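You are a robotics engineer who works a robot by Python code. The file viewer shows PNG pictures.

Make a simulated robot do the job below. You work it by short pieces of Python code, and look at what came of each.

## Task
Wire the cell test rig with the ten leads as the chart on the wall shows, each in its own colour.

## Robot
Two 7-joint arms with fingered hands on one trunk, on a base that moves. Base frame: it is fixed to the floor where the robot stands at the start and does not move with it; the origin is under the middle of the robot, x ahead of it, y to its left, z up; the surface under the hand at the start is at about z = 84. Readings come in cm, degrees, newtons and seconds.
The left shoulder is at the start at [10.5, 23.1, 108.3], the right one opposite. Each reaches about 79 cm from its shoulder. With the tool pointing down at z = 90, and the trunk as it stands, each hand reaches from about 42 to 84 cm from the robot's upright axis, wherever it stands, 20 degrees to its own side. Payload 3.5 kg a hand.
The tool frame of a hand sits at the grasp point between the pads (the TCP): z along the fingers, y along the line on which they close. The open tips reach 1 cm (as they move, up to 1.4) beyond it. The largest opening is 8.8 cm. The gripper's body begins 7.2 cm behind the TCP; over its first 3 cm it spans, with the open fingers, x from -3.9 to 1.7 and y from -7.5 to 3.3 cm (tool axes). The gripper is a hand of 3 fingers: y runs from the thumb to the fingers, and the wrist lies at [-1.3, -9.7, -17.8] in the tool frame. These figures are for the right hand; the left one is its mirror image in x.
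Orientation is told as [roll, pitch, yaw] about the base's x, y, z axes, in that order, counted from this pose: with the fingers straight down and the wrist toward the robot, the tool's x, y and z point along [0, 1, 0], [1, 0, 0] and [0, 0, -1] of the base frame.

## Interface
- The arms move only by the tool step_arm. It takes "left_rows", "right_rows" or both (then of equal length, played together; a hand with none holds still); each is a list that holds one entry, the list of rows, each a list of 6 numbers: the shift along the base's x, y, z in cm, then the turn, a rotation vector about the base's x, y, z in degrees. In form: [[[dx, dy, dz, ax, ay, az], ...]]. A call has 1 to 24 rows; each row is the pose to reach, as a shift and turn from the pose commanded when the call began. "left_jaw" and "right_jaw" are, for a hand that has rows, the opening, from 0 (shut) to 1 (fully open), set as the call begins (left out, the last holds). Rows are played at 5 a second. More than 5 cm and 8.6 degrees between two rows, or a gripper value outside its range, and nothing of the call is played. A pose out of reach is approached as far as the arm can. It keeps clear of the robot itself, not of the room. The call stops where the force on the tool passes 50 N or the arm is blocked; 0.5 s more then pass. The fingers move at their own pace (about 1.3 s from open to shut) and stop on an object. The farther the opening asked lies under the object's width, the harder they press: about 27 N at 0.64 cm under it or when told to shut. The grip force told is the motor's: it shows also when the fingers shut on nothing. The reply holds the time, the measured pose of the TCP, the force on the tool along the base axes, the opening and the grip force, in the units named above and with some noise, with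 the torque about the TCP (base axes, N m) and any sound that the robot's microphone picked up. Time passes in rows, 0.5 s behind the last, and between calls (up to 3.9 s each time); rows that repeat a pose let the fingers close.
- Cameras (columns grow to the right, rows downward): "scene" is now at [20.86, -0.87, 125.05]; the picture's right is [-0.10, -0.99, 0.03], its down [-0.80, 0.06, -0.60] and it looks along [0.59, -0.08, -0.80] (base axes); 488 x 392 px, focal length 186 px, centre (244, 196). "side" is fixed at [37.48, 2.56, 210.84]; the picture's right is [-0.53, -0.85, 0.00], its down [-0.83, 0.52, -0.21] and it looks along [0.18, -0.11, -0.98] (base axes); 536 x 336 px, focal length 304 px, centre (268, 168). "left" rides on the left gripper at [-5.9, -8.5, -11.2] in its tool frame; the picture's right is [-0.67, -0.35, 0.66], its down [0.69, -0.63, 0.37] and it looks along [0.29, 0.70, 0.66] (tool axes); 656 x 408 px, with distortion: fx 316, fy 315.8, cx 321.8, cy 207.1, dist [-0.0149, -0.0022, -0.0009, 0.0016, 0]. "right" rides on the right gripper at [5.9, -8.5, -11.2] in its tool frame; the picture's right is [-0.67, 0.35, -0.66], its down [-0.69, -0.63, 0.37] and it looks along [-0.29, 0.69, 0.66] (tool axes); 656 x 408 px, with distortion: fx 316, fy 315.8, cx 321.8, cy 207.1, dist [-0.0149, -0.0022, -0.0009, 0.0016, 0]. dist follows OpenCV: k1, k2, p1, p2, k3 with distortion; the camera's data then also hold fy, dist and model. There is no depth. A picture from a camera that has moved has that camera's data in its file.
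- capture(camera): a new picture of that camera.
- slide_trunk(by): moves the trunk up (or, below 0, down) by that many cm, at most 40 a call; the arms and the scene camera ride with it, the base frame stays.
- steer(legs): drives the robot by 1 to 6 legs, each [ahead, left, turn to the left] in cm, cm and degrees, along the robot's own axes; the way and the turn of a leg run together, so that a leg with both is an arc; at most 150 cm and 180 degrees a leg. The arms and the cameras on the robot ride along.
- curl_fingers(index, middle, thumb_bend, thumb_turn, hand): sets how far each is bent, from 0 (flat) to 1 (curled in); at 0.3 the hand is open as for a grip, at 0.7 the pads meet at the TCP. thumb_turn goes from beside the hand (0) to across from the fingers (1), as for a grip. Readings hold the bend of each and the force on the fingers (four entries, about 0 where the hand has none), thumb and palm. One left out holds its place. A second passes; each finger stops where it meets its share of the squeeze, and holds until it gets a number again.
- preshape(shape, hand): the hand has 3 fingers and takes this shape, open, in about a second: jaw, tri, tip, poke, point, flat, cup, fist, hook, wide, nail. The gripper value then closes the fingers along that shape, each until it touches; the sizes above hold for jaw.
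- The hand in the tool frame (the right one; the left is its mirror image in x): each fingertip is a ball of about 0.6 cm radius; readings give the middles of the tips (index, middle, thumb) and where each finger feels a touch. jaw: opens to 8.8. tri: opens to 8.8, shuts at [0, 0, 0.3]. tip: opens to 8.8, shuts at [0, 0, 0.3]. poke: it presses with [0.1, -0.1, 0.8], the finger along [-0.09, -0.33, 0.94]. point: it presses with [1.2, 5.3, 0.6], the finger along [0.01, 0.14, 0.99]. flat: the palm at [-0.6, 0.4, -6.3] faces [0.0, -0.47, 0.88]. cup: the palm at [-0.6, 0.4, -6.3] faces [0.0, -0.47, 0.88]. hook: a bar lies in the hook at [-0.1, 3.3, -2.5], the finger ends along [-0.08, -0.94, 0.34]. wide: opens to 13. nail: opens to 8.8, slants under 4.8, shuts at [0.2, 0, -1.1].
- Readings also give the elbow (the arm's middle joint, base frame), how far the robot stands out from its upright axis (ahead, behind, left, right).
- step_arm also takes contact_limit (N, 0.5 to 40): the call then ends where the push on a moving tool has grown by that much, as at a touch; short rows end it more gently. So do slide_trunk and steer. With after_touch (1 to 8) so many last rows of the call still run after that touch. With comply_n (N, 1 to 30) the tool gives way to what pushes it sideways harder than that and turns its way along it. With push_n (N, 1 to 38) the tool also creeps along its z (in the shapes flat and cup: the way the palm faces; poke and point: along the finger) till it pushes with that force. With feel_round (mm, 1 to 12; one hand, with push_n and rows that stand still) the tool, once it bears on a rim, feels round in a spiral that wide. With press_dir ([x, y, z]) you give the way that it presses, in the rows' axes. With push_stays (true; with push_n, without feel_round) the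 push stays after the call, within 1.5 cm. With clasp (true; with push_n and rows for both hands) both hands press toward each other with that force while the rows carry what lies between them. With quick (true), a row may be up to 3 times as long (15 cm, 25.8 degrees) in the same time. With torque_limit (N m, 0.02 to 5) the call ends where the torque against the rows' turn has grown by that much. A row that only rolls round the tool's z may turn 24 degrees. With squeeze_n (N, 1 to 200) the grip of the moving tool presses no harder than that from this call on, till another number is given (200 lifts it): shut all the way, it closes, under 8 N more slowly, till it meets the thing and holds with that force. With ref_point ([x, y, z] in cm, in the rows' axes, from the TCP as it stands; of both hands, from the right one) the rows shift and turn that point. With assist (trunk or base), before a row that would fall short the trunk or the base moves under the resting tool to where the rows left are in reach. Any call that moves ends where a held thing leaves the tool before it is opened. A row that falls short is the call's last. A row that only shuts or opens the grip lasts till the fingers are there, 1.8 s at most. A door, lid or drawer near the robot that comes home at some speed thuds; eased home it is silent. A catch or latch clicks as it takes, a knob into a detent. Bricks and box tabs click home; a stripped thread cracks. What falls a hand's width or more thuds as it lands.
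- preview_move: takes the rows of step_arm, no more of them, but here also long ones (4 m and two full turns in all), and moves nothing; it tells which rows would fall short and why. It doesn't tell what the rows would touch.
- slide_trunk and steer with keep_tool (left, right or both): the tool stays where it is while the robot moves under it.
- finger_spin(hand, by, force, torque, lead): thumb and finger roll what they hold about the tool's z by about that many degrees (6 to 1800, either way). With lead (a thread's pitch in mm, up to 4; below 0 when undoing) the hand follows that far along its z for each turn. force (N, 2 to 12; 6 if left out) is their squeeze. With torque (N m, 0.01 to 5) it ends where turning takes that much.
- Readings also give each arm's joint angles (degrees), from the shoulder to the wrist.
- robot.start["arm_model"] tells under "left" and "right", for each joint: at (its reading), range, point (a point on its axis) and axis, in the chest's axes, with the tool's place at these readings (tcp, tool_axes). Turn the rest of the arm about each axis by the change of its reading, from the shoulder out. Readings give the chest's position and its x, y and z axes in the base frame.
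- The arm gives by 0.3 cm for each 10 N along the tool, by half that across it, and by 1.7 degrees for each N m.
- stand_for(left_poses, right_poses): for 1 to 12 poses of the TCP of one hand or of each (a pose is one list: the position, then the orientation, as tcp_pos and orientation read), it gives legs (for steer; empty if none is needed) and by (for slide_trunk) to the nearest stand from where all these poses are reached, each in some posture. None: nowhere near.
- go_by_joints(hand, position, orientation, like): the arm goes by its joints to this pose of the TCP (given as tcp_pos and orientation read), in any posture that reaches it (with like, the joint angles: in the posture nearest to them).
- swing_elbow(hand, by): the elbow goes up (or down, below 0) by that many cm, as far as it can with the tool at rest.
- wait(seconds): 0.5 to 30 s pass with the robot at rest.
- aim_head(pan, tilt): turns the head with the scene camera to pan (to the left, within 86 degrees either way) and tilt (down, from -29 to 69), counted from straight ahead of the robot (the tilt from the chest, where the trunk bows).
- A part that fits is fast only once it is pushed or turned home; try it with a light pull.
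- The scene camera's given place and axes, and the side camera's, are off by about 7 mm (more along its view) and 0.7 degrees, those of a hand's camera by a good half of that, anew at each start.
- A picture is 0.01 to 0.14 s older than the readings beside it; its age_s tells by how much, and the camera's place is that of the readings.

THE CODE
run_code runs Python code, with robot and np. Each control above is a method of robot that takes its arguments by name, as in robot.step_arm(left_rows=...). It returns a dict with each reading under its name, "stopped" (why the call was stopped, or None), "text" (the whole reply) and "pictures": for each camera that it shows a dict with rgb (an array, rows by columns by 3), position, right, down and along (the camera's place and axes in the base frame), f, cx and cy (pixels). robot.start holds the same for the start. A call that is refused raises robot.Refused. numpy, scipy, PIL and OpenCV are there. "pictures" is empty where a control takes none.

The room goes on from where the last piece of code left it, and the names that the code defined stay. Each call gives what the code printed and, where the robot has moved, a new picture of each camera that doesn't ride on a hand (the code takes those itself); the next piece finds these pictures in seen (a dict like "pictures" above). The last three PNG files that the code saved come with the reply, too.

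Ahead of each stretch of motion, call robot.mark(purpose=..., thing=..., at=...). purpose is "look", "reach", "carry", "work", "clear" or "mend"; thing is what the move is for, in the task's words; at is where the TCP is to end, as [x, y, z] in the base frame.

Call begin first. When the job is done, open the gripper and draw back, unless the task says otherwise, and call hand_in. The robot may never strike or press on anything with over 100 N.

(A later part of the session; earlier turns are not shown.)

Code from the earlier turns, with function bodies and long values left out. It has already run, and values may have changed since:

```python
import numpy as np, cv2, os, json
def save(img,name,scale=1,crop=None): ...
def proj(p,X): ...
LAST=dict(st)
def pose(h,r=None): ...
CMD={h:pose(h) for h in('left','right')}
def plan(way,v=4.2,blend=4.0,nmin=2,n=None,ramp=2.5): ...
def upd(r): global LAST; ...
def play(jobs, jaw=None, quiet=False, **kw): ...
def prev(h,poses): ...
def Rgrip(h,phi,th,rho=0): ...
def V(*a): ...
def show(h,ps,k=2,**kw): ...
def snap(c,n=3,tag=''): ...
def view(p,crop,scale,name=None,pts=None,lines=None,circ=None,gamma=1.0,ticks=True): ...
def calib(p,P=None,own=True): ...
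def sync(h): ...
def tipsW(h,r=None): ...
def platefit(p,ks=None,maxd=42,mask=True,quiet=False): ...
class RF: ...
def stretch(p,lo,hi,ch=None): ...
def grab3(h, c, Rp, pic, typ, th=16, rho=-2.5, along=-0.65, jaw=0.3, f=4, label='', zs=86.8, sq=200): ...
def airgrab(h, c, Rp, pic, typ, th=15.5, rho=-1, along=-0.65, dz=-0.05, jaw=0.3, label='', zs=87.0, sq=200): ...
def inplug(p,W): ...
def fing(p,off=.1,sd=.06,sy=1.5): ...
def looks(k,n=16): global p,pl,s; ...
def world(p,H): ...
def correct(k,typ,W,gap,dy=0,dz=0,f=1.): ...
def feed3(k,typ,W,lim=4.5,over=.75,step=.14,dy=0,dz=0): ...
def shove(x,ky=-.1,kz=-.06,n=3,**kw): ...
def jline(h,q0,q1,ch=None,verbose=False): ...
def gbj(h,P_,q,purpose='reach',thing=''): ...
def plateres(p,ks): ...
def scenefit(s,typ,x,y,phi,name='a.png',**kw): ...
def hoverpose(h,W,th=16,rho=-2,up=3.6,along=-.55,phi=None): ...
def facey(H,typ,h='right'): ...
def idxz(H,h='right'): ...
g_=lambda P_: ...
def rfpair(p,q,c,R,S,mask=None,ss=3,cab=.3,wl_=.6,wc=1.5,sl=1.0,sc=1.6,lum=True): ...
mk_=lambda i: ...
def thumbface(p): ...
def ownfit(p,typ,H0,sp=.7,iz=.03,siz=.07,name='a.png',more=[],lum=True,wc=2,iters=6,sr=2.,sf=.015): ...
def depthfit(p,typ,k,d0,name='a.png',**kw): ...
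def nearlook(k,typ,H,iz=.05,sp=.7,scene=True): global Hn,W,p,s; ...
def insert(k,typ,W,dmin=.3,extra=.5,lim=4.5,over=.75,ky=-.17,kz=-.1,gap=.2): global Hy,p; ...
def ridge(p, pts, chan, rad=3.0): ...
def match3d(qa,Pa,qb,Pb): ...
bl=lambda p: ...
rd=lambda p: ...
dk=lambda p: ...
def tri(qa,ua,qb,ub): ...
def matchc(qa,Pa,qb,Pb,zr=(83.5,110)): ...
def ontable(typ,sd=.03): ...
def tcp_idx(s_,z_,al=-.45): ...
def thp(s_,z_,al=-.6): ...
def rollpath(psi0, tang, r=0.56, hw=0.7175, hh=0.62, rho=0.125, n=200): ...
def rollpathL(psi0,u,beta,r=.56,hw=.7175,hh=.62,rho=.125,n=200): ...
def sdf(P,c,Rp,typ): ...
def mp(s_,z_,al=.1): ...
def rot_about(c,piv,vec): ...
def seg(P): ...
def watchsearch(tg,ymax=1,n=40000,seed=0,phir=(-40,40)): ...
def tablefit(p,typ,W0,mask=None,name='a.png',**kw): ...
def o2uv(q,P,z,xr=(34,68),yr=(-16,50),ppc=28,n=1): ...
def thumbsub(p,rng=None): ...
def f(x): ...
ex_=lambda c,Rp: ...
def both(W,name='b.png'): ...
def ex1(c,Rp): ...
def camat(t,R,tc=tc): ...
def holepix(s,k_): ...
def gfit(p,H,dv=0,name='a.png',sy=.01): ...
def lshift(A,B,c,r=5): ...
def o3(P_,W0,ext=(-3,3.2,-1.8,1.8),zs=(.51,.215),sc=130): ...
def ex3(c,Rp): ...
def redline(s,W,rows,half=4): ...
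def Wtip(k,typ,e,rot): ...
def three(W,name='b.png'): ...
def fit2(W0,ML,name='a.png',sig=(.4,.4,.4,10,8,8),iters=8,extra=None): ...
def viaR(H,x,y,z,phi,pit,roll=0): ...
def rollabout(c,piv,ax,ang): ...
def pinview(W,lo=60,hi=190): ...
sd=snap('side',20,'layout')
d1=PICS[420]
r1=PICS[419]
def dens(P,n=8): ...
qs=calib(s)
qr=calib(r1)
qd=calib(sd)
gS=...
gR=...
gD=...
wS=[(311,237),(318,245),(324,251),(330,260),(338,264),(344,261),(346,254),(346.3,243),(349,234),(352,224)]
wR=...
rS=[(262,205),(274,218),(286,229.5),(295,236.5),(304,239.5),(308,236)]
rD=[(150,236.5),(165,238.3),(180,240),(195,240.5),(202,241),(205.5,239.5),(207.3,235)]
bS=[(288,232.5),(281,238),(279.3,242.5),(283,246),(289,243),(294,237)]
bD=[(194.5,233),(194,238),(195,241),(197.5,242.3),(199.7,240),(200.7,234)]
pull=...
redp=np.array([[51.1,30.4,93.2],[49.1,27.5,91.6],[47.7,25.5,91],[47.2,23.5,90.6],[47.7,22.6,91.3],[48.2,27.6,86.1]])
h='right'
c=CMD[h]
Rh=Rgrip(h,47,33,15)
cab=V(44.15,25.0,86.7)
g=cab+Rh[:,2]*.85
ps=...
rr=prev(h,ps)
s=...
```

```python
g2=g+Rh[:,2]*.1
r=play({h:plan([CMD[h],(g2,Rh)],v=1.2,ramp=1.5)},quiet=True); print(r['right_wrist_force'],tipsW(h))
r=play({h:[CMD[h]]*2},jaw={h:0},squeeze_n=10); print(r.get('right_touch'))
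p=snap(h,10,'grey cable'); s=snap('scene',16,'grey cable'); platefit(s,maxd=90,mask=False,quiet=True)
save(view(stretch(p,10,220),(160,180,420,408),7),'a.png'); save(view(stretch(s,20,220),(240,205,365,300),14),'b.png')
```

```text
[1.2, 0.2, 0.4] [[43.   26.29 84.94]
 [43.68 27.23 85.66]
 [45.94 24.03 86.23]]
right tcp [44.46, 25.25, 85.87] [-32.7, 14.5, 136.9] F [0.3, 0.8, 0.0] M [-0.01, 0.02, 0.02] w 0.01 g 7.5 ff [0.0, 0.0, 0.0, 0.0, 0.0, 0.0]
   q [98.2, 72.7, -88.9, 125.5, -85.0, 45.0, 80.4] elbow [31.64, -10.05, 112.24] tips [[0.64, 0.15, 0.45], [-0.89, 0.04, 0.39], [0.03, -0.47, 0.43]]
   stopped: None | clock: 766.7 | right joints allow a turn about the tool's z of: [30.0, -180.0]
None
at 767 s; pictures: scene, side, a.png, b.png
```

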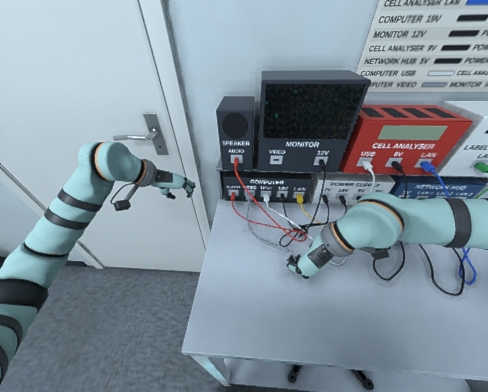

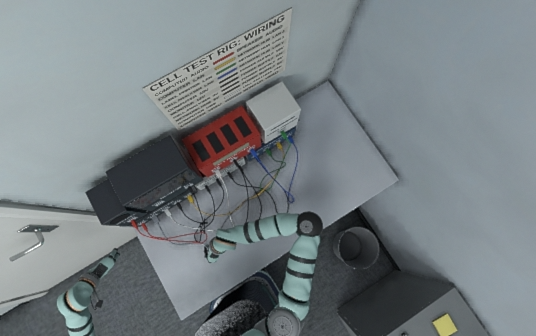

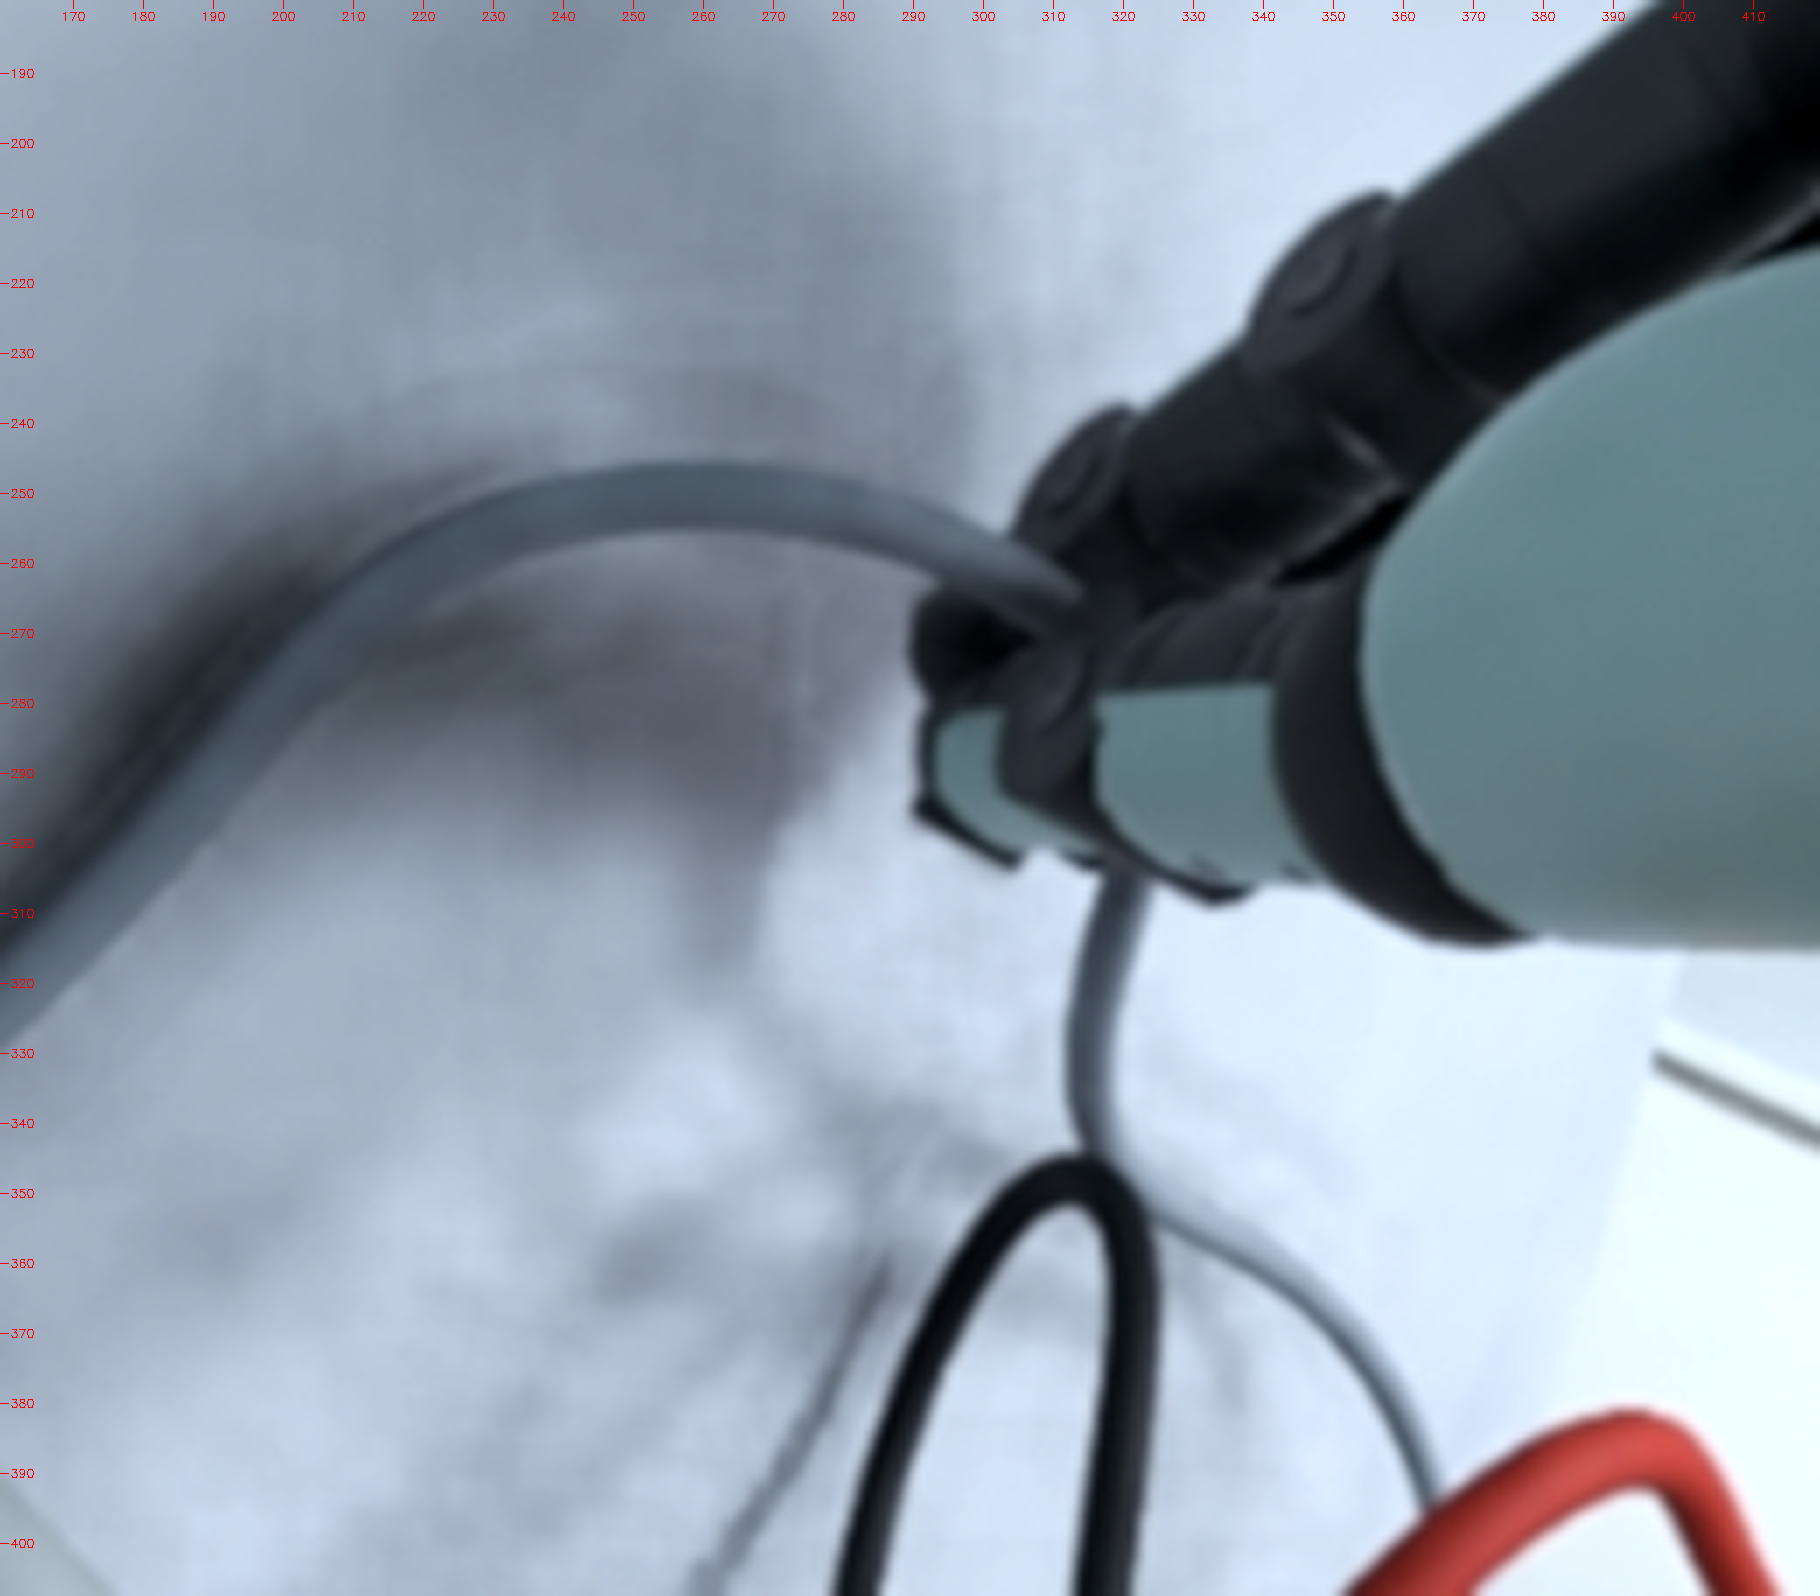

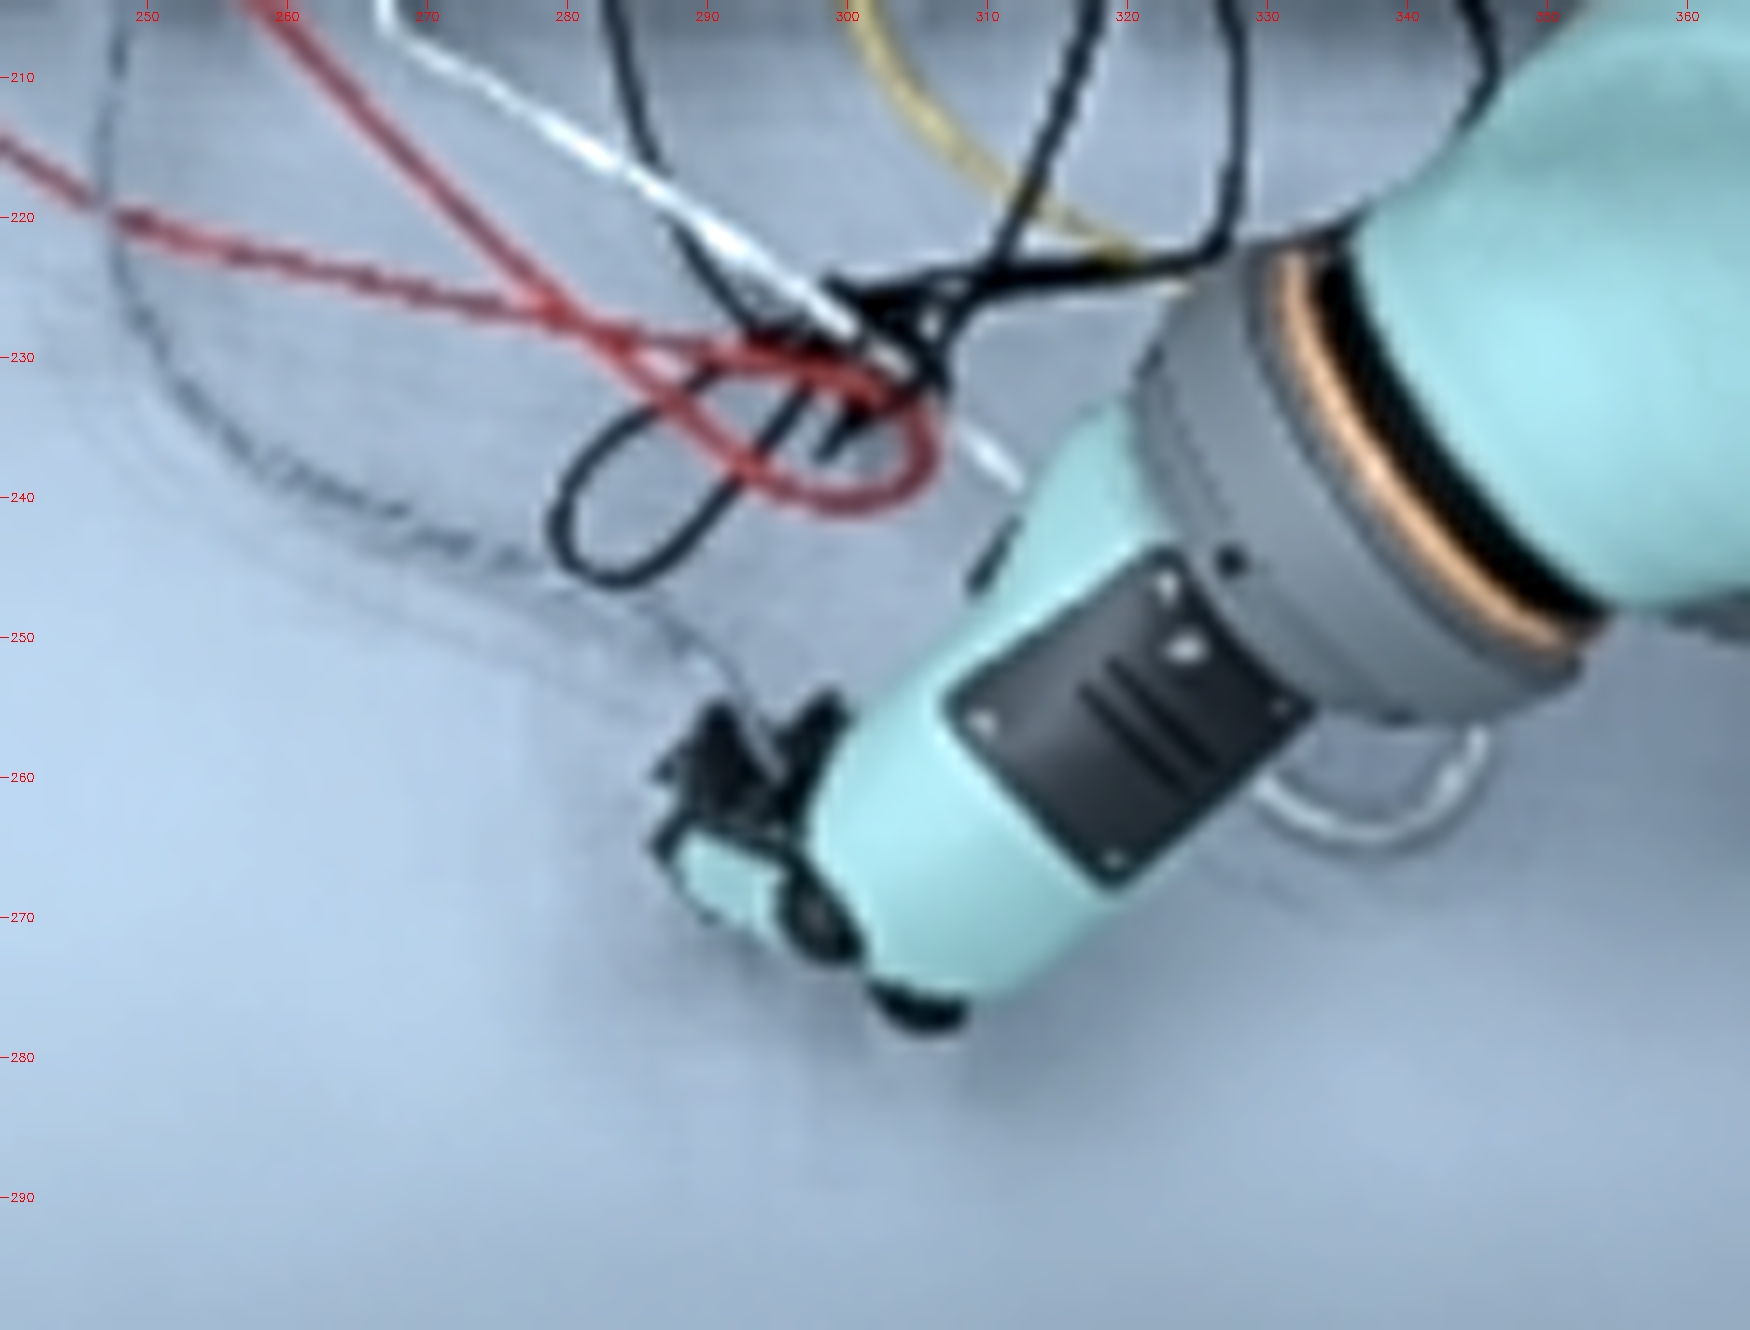

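```python
c=CMD[h]
way=[c,(V(43.2,28,86.3),Rgrip(h,47,31,14)),(V(41.3,37,86.6),Rgrip(h,46,24,12)),(V(39.3,44,86.7),Rgrip(h,46,19,10))]
robot.mark(purpose='work',thing='draw the grey plug out from under the other leads',at=[39.3,44,86.7])
r=play({h:plan(way,blend=4,v=1.6,ramp=1.5)},contact_limit=2.5)
p=snap(h,8,'pull'); s=snap('scene',16,'pull'); platefit(s,maxd=90,mask=False,quiet=True); sd=snap('side',16,'pull')
save(view(stretch(s,5,230),(190,170,440,320),7),'a.png'); save(view(stretch(sd,5,200),(150,160,290,290),12),'b.png')
```

```text
right tcp [39.24, 44.05, 86.71] [-18.8, 10.0, 136.1] F [-0.1, -1.7, 0.5] M [0.03, 0.01, 0.04] w 0.01 g 9.9 ff [0.0, 0.1, 0.1, 0.0, 0.1, 0.0]
   q [111.1, 35.0, -87.8, 109.4, -89.2, 51.2, 114.8] elbow [40.41, 8.24, 112.57] tips [[0.19, 0.1, 0.3], [-1.02, -0.19, 0.32], [-0.15, -0.35, 0.26]]
   stopped: None | clock: 775.2 | right joints allow a turn about the tool's z of: [30.0, -80.0]
at 775 s; pictures: scene, side, a.png, b.png
```

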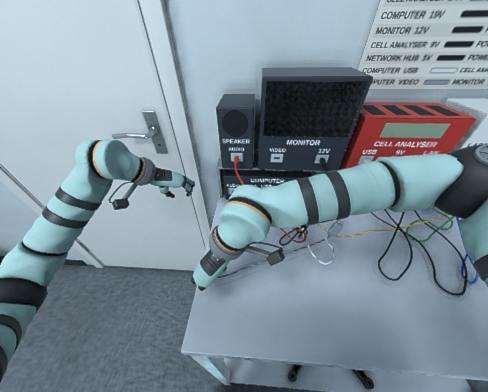

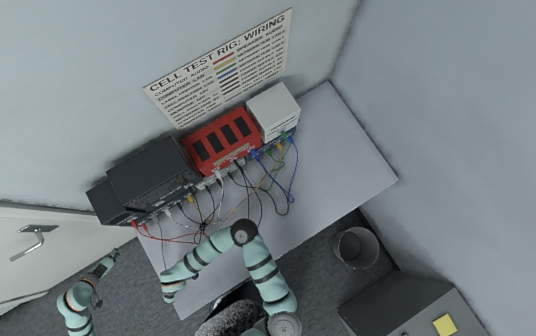

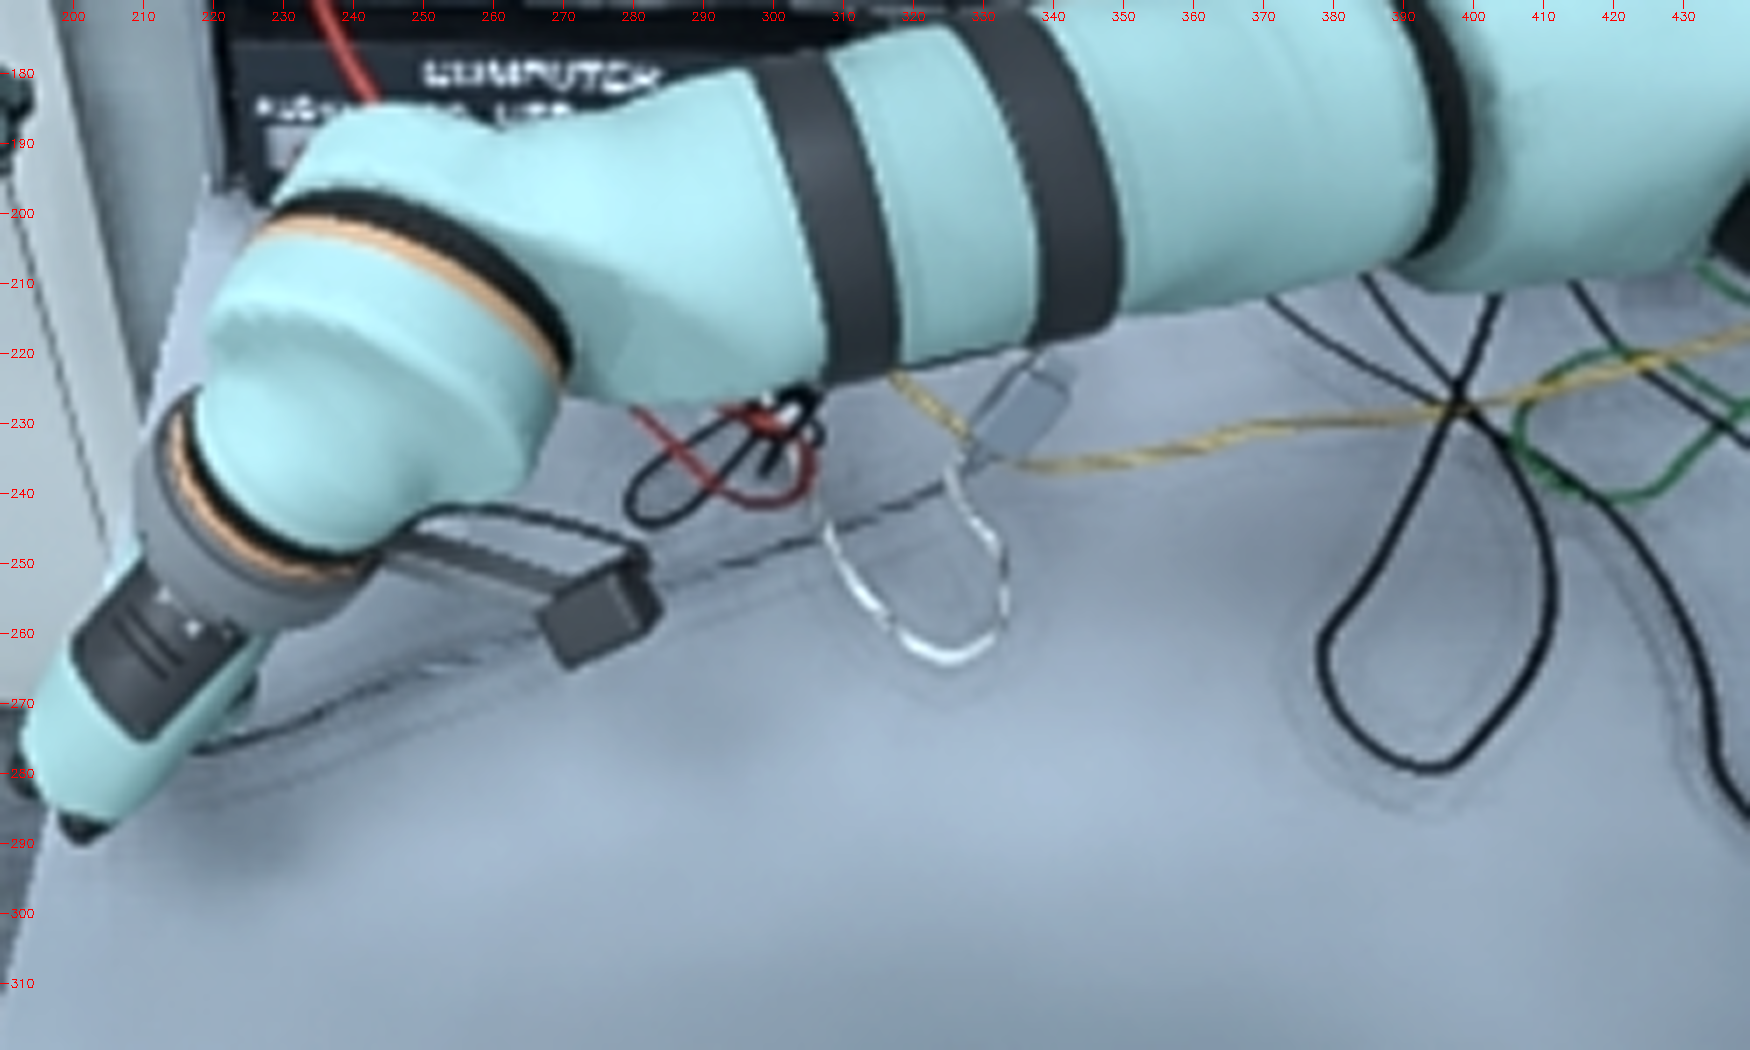

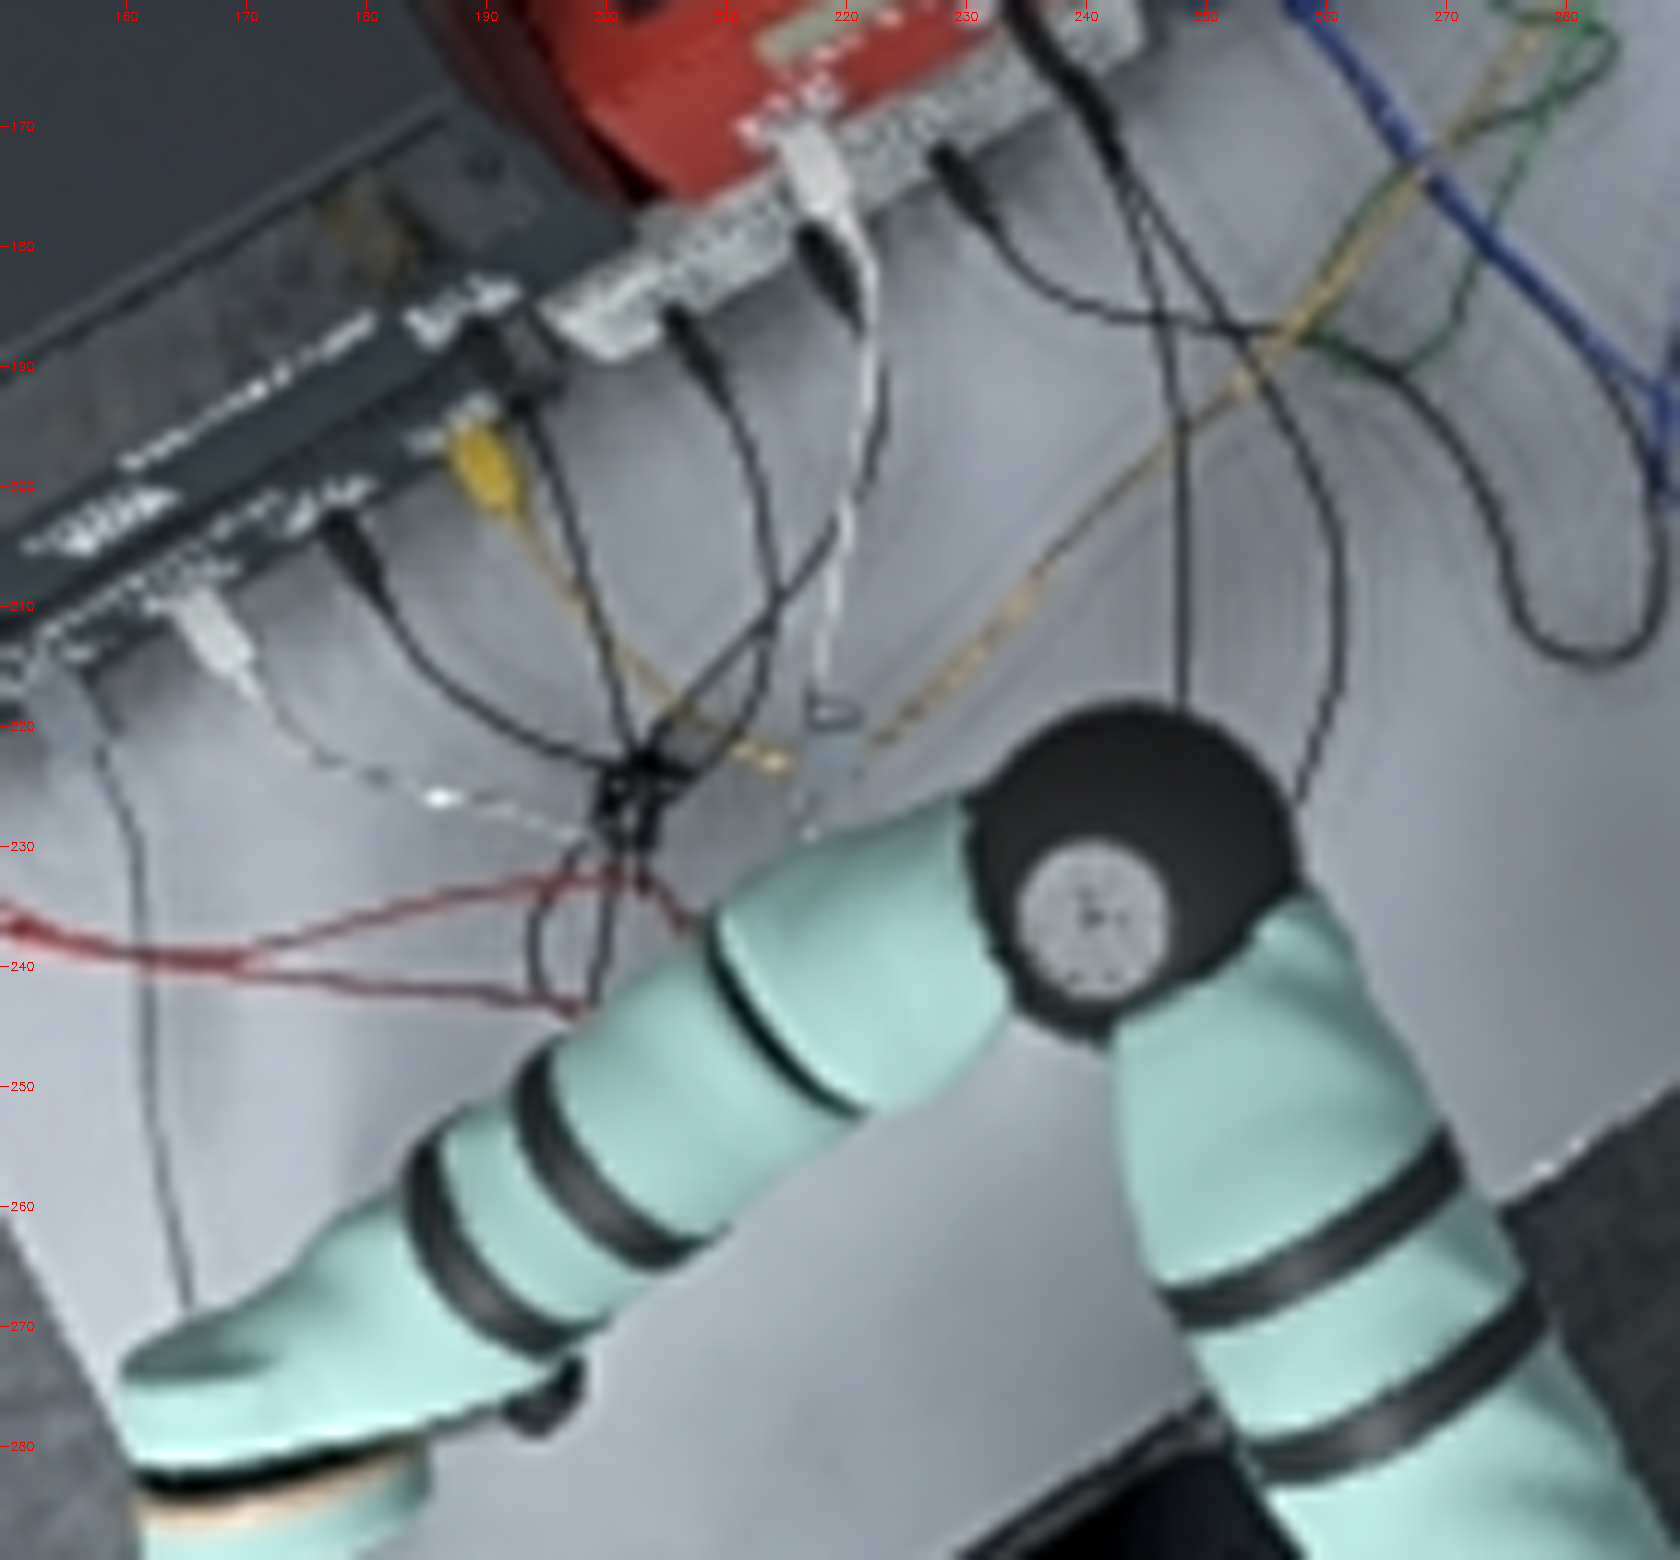

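```python
s=snap('scene',40,'snag'); platefit(s,maxd=90,mask=False,quiet=True); sd=snap('side',30,'snag'); qs=calib(s); qd=calib(sd)
save(np.hstack([view(stretch(s,40,200),(300,210,355,270),16),view(stretch(sd,60,170),(195,200,245,245),18)][0:1]),'a.png'); save(view(stretch(sd,60,170),(195,200,245,245),22),'b.png')
print('front',tri(qs,(339.5,223.5),qd,(219,220.5)),'rear',tri(qs,(331,234),qd,(218.5,225.5)),'relief',tri(qs,(328,237.5),qd,(217,228)))
pl=snap('left',8,'snag'); print(proj(calib(pl),V(50,15,90)))
```

```text
front (array([50.3, 15.4, 92.9]), np.float64(0.14)) rear (array([49.1, 16.8, 90.4]), np.float64(0.01)) relief (array([48.5, 17.7, 90. ]), np.float64(0.35))
[[ 311.9  -174.18]]
at 775 s; pictures: a.png, b.png
```

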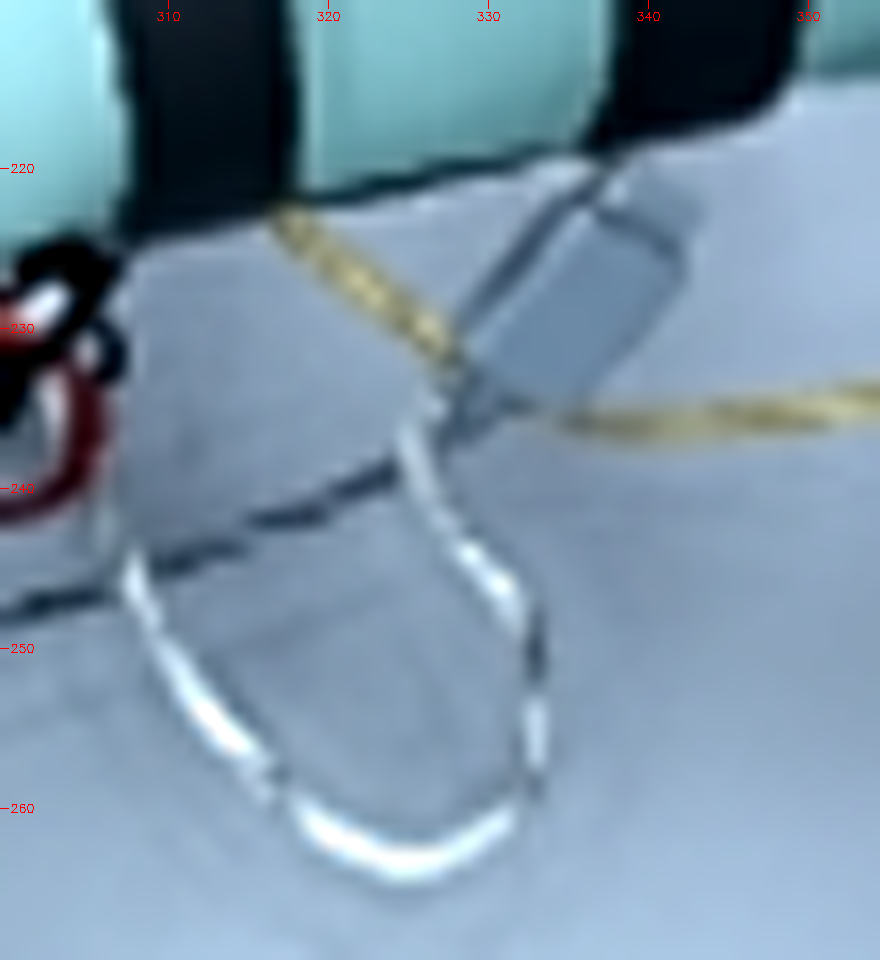

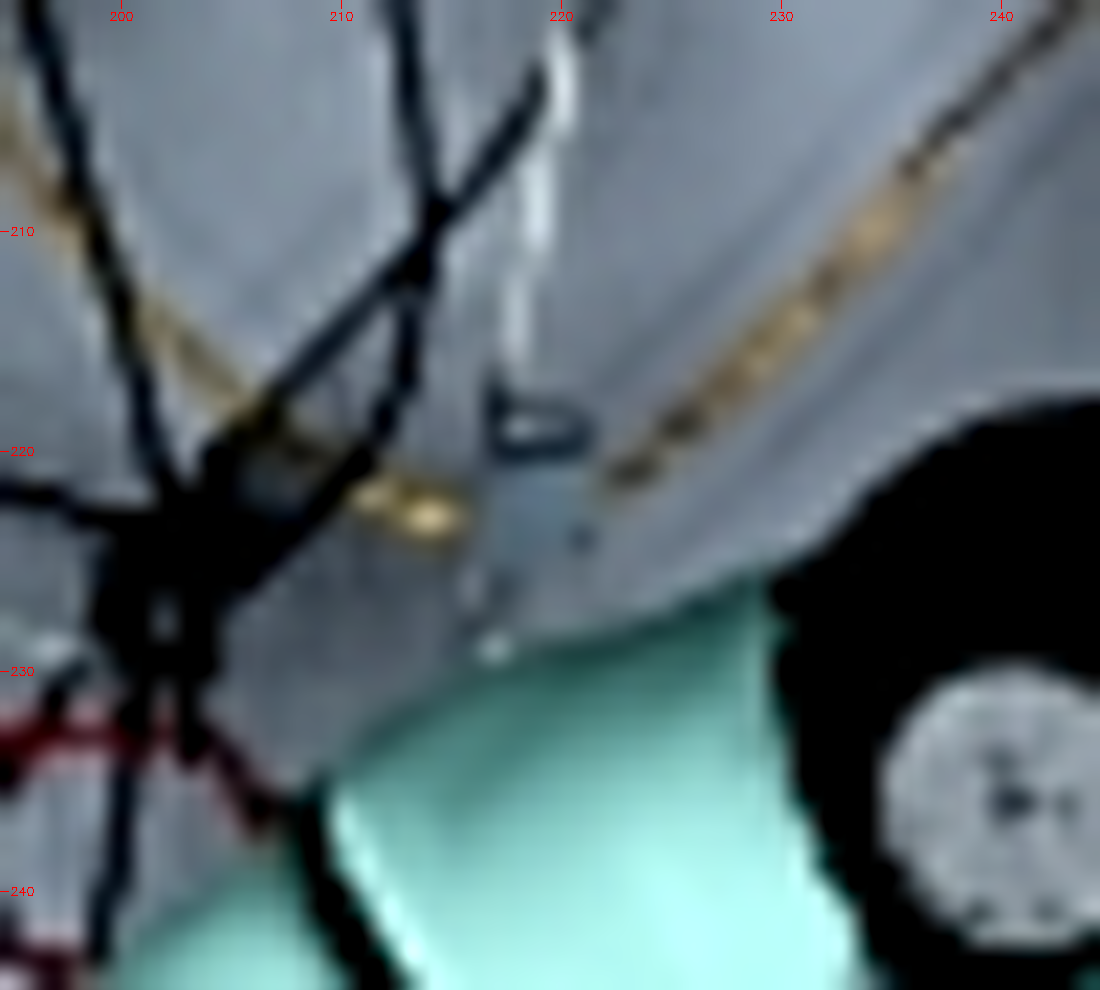

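```python
import inspect
s=robot.capture(camera='scene')
print(type(s), list(s.keys())[:30])
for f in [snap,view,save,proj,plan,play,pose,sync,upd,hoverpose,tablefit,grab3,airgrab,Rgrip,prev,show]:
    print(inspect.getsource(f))
```

```text
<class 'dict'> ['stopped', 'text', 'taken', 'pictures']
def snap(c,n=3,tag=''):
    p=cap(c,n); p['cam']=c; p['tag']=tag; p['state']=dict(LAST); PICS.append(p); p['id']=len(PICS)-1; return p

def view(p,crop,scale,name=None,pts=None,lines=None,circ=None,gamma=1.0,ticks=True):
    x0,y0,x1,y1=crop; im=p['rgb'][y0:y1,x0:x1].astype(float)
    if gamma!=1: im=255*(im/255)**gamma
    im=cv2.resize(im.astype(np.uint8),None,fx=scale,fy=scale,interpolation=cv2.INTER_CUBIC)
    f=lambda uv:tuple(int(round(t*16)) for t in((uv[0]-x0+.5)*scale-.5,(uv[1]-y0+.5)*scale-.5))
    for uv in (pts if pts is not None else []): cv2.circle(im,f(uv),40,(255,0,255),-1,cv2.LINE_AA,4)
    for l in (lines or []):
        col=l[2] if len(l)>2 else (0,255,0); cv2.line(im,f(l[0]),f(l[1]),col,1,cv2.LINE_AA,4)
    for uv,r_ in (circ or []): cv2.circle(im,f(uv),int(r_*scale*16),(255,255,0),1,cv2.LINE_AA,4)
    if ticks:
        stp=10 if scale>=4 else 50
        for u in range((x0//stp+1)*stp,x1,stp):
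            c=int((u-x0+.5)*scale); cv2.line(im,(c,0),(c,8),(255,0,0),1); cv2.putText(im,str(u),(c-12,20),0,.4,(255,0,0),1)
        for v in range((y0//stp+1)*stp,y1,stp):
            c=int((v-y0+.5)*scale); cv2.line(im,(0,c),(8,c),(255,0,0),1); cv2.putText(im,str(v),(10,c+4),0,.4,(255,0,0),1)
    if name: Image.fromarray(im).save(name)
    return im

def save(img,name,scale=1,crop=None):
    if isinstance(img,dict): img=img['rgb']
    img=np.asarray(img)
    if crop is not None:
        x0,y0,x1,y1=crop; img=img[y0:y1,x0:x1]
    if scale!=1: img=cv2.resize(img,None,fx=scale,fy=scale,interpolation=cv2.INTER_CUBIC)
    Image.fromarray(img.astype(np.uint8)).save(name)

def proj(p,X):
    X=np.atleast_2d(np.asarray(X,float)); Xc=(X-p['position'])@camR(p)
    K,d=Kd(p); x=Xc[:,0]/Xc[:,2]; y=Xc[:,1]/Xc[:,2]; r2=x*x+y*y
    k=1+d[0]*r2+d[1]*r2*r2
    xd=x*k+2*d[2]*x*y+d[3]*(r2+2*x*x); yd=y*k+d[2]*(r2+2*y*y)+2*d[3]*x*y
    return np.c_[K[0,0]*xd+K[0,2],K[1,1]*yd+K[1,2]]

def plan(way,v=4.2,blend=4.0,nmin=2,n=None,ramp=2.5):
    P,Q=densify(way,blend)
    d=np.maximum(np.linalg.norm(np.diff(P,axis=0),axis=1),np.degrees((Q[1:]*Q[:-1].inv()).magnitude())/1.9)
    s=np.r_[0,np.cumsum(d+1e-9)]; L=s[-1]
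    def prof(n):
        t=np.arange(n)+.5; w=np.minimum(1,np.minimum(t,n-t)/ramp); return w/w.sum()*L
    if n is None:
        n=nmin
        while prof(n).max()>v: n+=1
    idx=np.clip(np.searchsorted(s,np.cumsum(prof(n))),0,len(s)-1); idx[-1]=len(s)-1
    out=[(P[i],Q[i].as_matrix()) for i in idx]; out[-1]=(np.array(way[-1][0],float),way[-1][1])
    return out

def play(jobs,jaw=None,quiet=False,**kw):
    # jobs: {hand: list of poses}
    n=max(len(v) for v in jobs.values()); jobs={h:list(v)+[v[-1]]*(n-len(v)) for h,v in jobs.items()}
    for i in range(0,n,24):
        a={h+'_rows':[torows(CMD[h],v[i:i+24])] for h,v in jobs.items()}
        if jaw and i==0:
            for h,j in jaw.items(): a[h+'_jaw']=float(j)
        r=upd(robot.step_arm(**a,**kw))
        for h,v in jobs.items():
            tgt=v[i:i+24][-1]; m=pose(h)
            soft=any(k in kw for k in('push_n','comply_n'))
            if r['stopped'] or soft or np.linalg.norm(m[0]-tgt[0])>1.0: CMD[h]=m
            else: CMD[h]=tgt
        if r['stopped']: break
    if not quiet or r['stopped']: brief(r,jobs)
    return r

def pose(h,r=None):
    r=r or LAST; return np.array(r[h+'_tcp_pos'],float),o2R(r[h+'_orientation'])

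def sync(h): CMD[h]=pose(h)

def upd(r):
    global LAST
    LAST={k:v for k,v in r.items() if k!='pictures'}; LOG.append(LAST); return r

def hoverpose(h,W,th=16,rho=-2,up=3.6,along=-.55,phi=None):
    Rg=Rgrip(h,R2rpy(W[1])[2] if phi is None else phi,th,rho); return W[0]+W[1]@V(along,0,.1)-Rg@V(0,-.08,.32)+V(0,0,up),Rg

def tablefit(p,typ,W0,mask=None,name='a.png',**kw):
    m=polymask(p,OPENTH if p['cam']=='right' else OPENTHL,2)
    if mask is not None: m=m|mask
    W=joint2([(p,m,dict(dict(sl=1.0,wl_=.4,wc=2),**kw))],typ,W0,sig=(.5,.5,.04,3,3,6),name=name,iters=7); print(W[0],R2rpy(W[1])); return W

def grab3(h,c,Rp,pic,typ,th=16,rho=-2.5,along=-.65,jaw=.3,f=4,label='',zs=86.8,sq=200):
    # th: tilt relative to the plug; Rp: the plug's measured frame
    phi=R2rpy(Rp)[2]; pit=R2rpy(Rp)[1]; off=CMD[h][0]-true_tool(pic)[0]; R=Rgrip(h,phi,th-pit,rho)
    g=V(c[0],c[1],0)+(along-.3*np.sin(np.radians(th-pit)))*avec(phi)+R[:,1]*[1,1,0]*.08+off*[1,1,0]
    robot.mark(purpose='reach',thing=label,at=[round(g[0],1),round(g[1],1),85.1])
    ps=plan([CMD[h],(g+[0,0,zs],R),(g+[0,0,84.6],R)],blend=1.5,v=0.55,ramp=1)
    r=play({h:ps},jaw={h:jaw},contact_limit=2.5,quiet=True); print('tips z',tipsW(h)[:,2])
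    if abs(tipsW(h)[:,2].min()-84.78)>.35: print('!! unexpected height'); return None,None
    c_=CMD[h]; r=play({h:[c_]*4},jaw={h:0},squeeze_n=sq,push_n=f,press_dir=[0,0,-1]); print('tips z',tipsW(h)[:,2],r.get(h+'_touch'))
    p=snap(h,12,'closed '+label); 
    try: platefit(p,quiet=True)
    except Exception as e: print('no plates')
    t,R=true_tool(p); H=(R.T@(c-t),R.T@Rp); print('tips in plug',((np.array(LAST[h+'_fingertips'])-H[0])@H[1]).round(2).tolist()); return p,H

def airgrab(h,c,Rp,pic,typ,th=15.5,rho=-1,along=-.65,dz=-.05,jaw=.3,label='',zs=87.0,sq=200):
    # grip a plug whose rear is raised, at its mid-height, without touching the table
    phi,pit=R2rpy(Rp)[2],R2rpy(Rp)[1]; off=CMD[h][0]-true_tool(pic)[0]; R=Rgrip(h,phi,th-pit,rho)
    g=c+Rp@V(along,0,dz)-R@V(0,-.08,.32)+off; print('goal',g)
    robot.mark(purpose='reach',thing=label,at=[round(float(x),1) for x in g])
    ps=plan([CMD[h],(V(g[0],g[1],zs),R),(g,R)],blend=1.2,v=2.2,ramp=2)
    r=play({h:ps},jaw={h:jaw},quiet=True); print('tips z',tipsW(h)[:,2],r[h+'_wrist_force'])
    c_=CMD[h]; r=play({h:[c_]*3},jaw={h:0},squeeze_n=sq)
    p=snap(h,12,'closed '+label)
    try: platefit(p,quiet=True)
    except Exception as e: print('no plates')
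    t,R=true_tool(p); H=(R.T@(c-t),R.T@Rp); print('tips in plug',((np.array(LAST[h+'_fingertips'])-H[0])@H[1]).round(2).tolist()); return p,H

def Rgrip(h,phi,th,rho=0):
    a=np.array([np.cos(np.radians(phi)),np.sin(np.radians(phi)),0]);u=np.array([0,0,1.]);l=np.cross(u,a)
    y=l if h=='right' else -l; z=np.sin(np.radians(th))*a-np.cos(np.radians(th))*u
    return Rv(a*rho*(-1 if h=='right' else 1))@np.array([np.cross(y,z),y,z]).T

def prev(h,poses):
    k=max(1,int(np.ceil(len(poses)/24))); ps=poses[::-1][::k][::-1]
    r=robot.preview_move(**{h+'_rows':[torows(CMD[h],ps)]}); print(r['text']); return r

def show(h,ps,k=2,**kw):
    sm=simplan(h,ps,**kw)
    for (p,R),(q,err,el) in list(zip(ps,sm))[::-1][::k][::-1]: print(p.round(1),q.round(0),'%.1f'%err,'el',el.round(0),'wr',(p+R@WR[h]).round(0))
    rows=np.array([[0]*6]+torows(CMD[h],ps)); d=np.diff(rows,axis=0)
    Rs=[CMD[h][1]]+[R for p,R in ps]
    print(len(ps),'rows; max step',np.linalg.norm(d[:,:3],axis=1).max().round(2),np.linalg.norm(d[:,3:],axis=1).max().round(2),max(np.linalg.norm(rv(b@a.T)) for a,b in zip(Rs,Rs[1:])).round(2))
at 775 s; pictures: none, as the robot has not moved
```

```python
s=snap('scene',30); sd=snap('side',30); pl=snap('left',10); pr=snap('right',10)
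print(proj(s,[[49.1,16.8,90.4],[50.3,15.4,92.9],[66.26,29.6,100.53]]), proj(sd,[[49.1,16.8,90.4]]))
save(s,'a.png',3.5)
save(sd,'b.png',3)
save(pl,'c.png',2)
print({k:LAST[k] for k in LAST if k.startswith('right') or k.startswith('left')})
```

```text
[[334.71 239.68]
 [342.92 228.9 ]
 [277.93 161.02]] [[221.14 226.2 ]]
{'left_tcp_pos': [60.15, 56.91, 91.54], 'left_orientation': [23.6, -2.3, -72.0], 'left_wrist_force': [0.2, 0.2, 0.3], 'left_moment': [-0.01, -0.01, 0.01], 'left_gripper_width': 2.9, 'left_gripper_force': 0.1, 'left_shape': 'jaw', 'left_bend': [0.57, 0.57, 0.58, 1.0], 'left_finger forces': [0.0, 0.0, 0.0, 0.0, 0.1, 0.0], 'left_fingertips': [[-0.53, 2.06, 0.24], [0.9, 2.14, 0.31], [0.0, -2.12, 0.37]], 'left_joint angles': [53.9, 49.4, -9.8, 101.9, -139.5, 96.3, 108.9], 'left_elbow': [29.91, 77.0, 93.03], 'right_tcp_pos': [39.24, 44.05, 86.71], 'right_orientation': [-18.8, 10.0, 136.1], 'right_wrist_force': [-0.1, -1.7, 0.5], 'right_moment': [0.03, 0.01, 0.04], 'right_gripper_width': 0.01, 'right_gripper_force': 9.9, 'right_shape': 'jaw', 'right_bend': [0.71, 0.72, 0.7, 1.0], 'right_finger forces': [0.0, 0.1, 0.1, 0.0, 0.1, 0.0], 'right_fingertips': [[0.19, 0.1, 0.3], [-1.02, -0.19, 0.32], [-0.15, -0.35, 0.26]], 'right_joint angles': [111.1, 35.0, -87.8, 109.4, -89.2, 51.2, 114.8], 'right_elbow': [40.41, 8.24, 112.57], "right joints allow a turn about the tool's z of": [30.0, -80.0]}
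at 775 s; pictures: a.png, b.png, c.png
```

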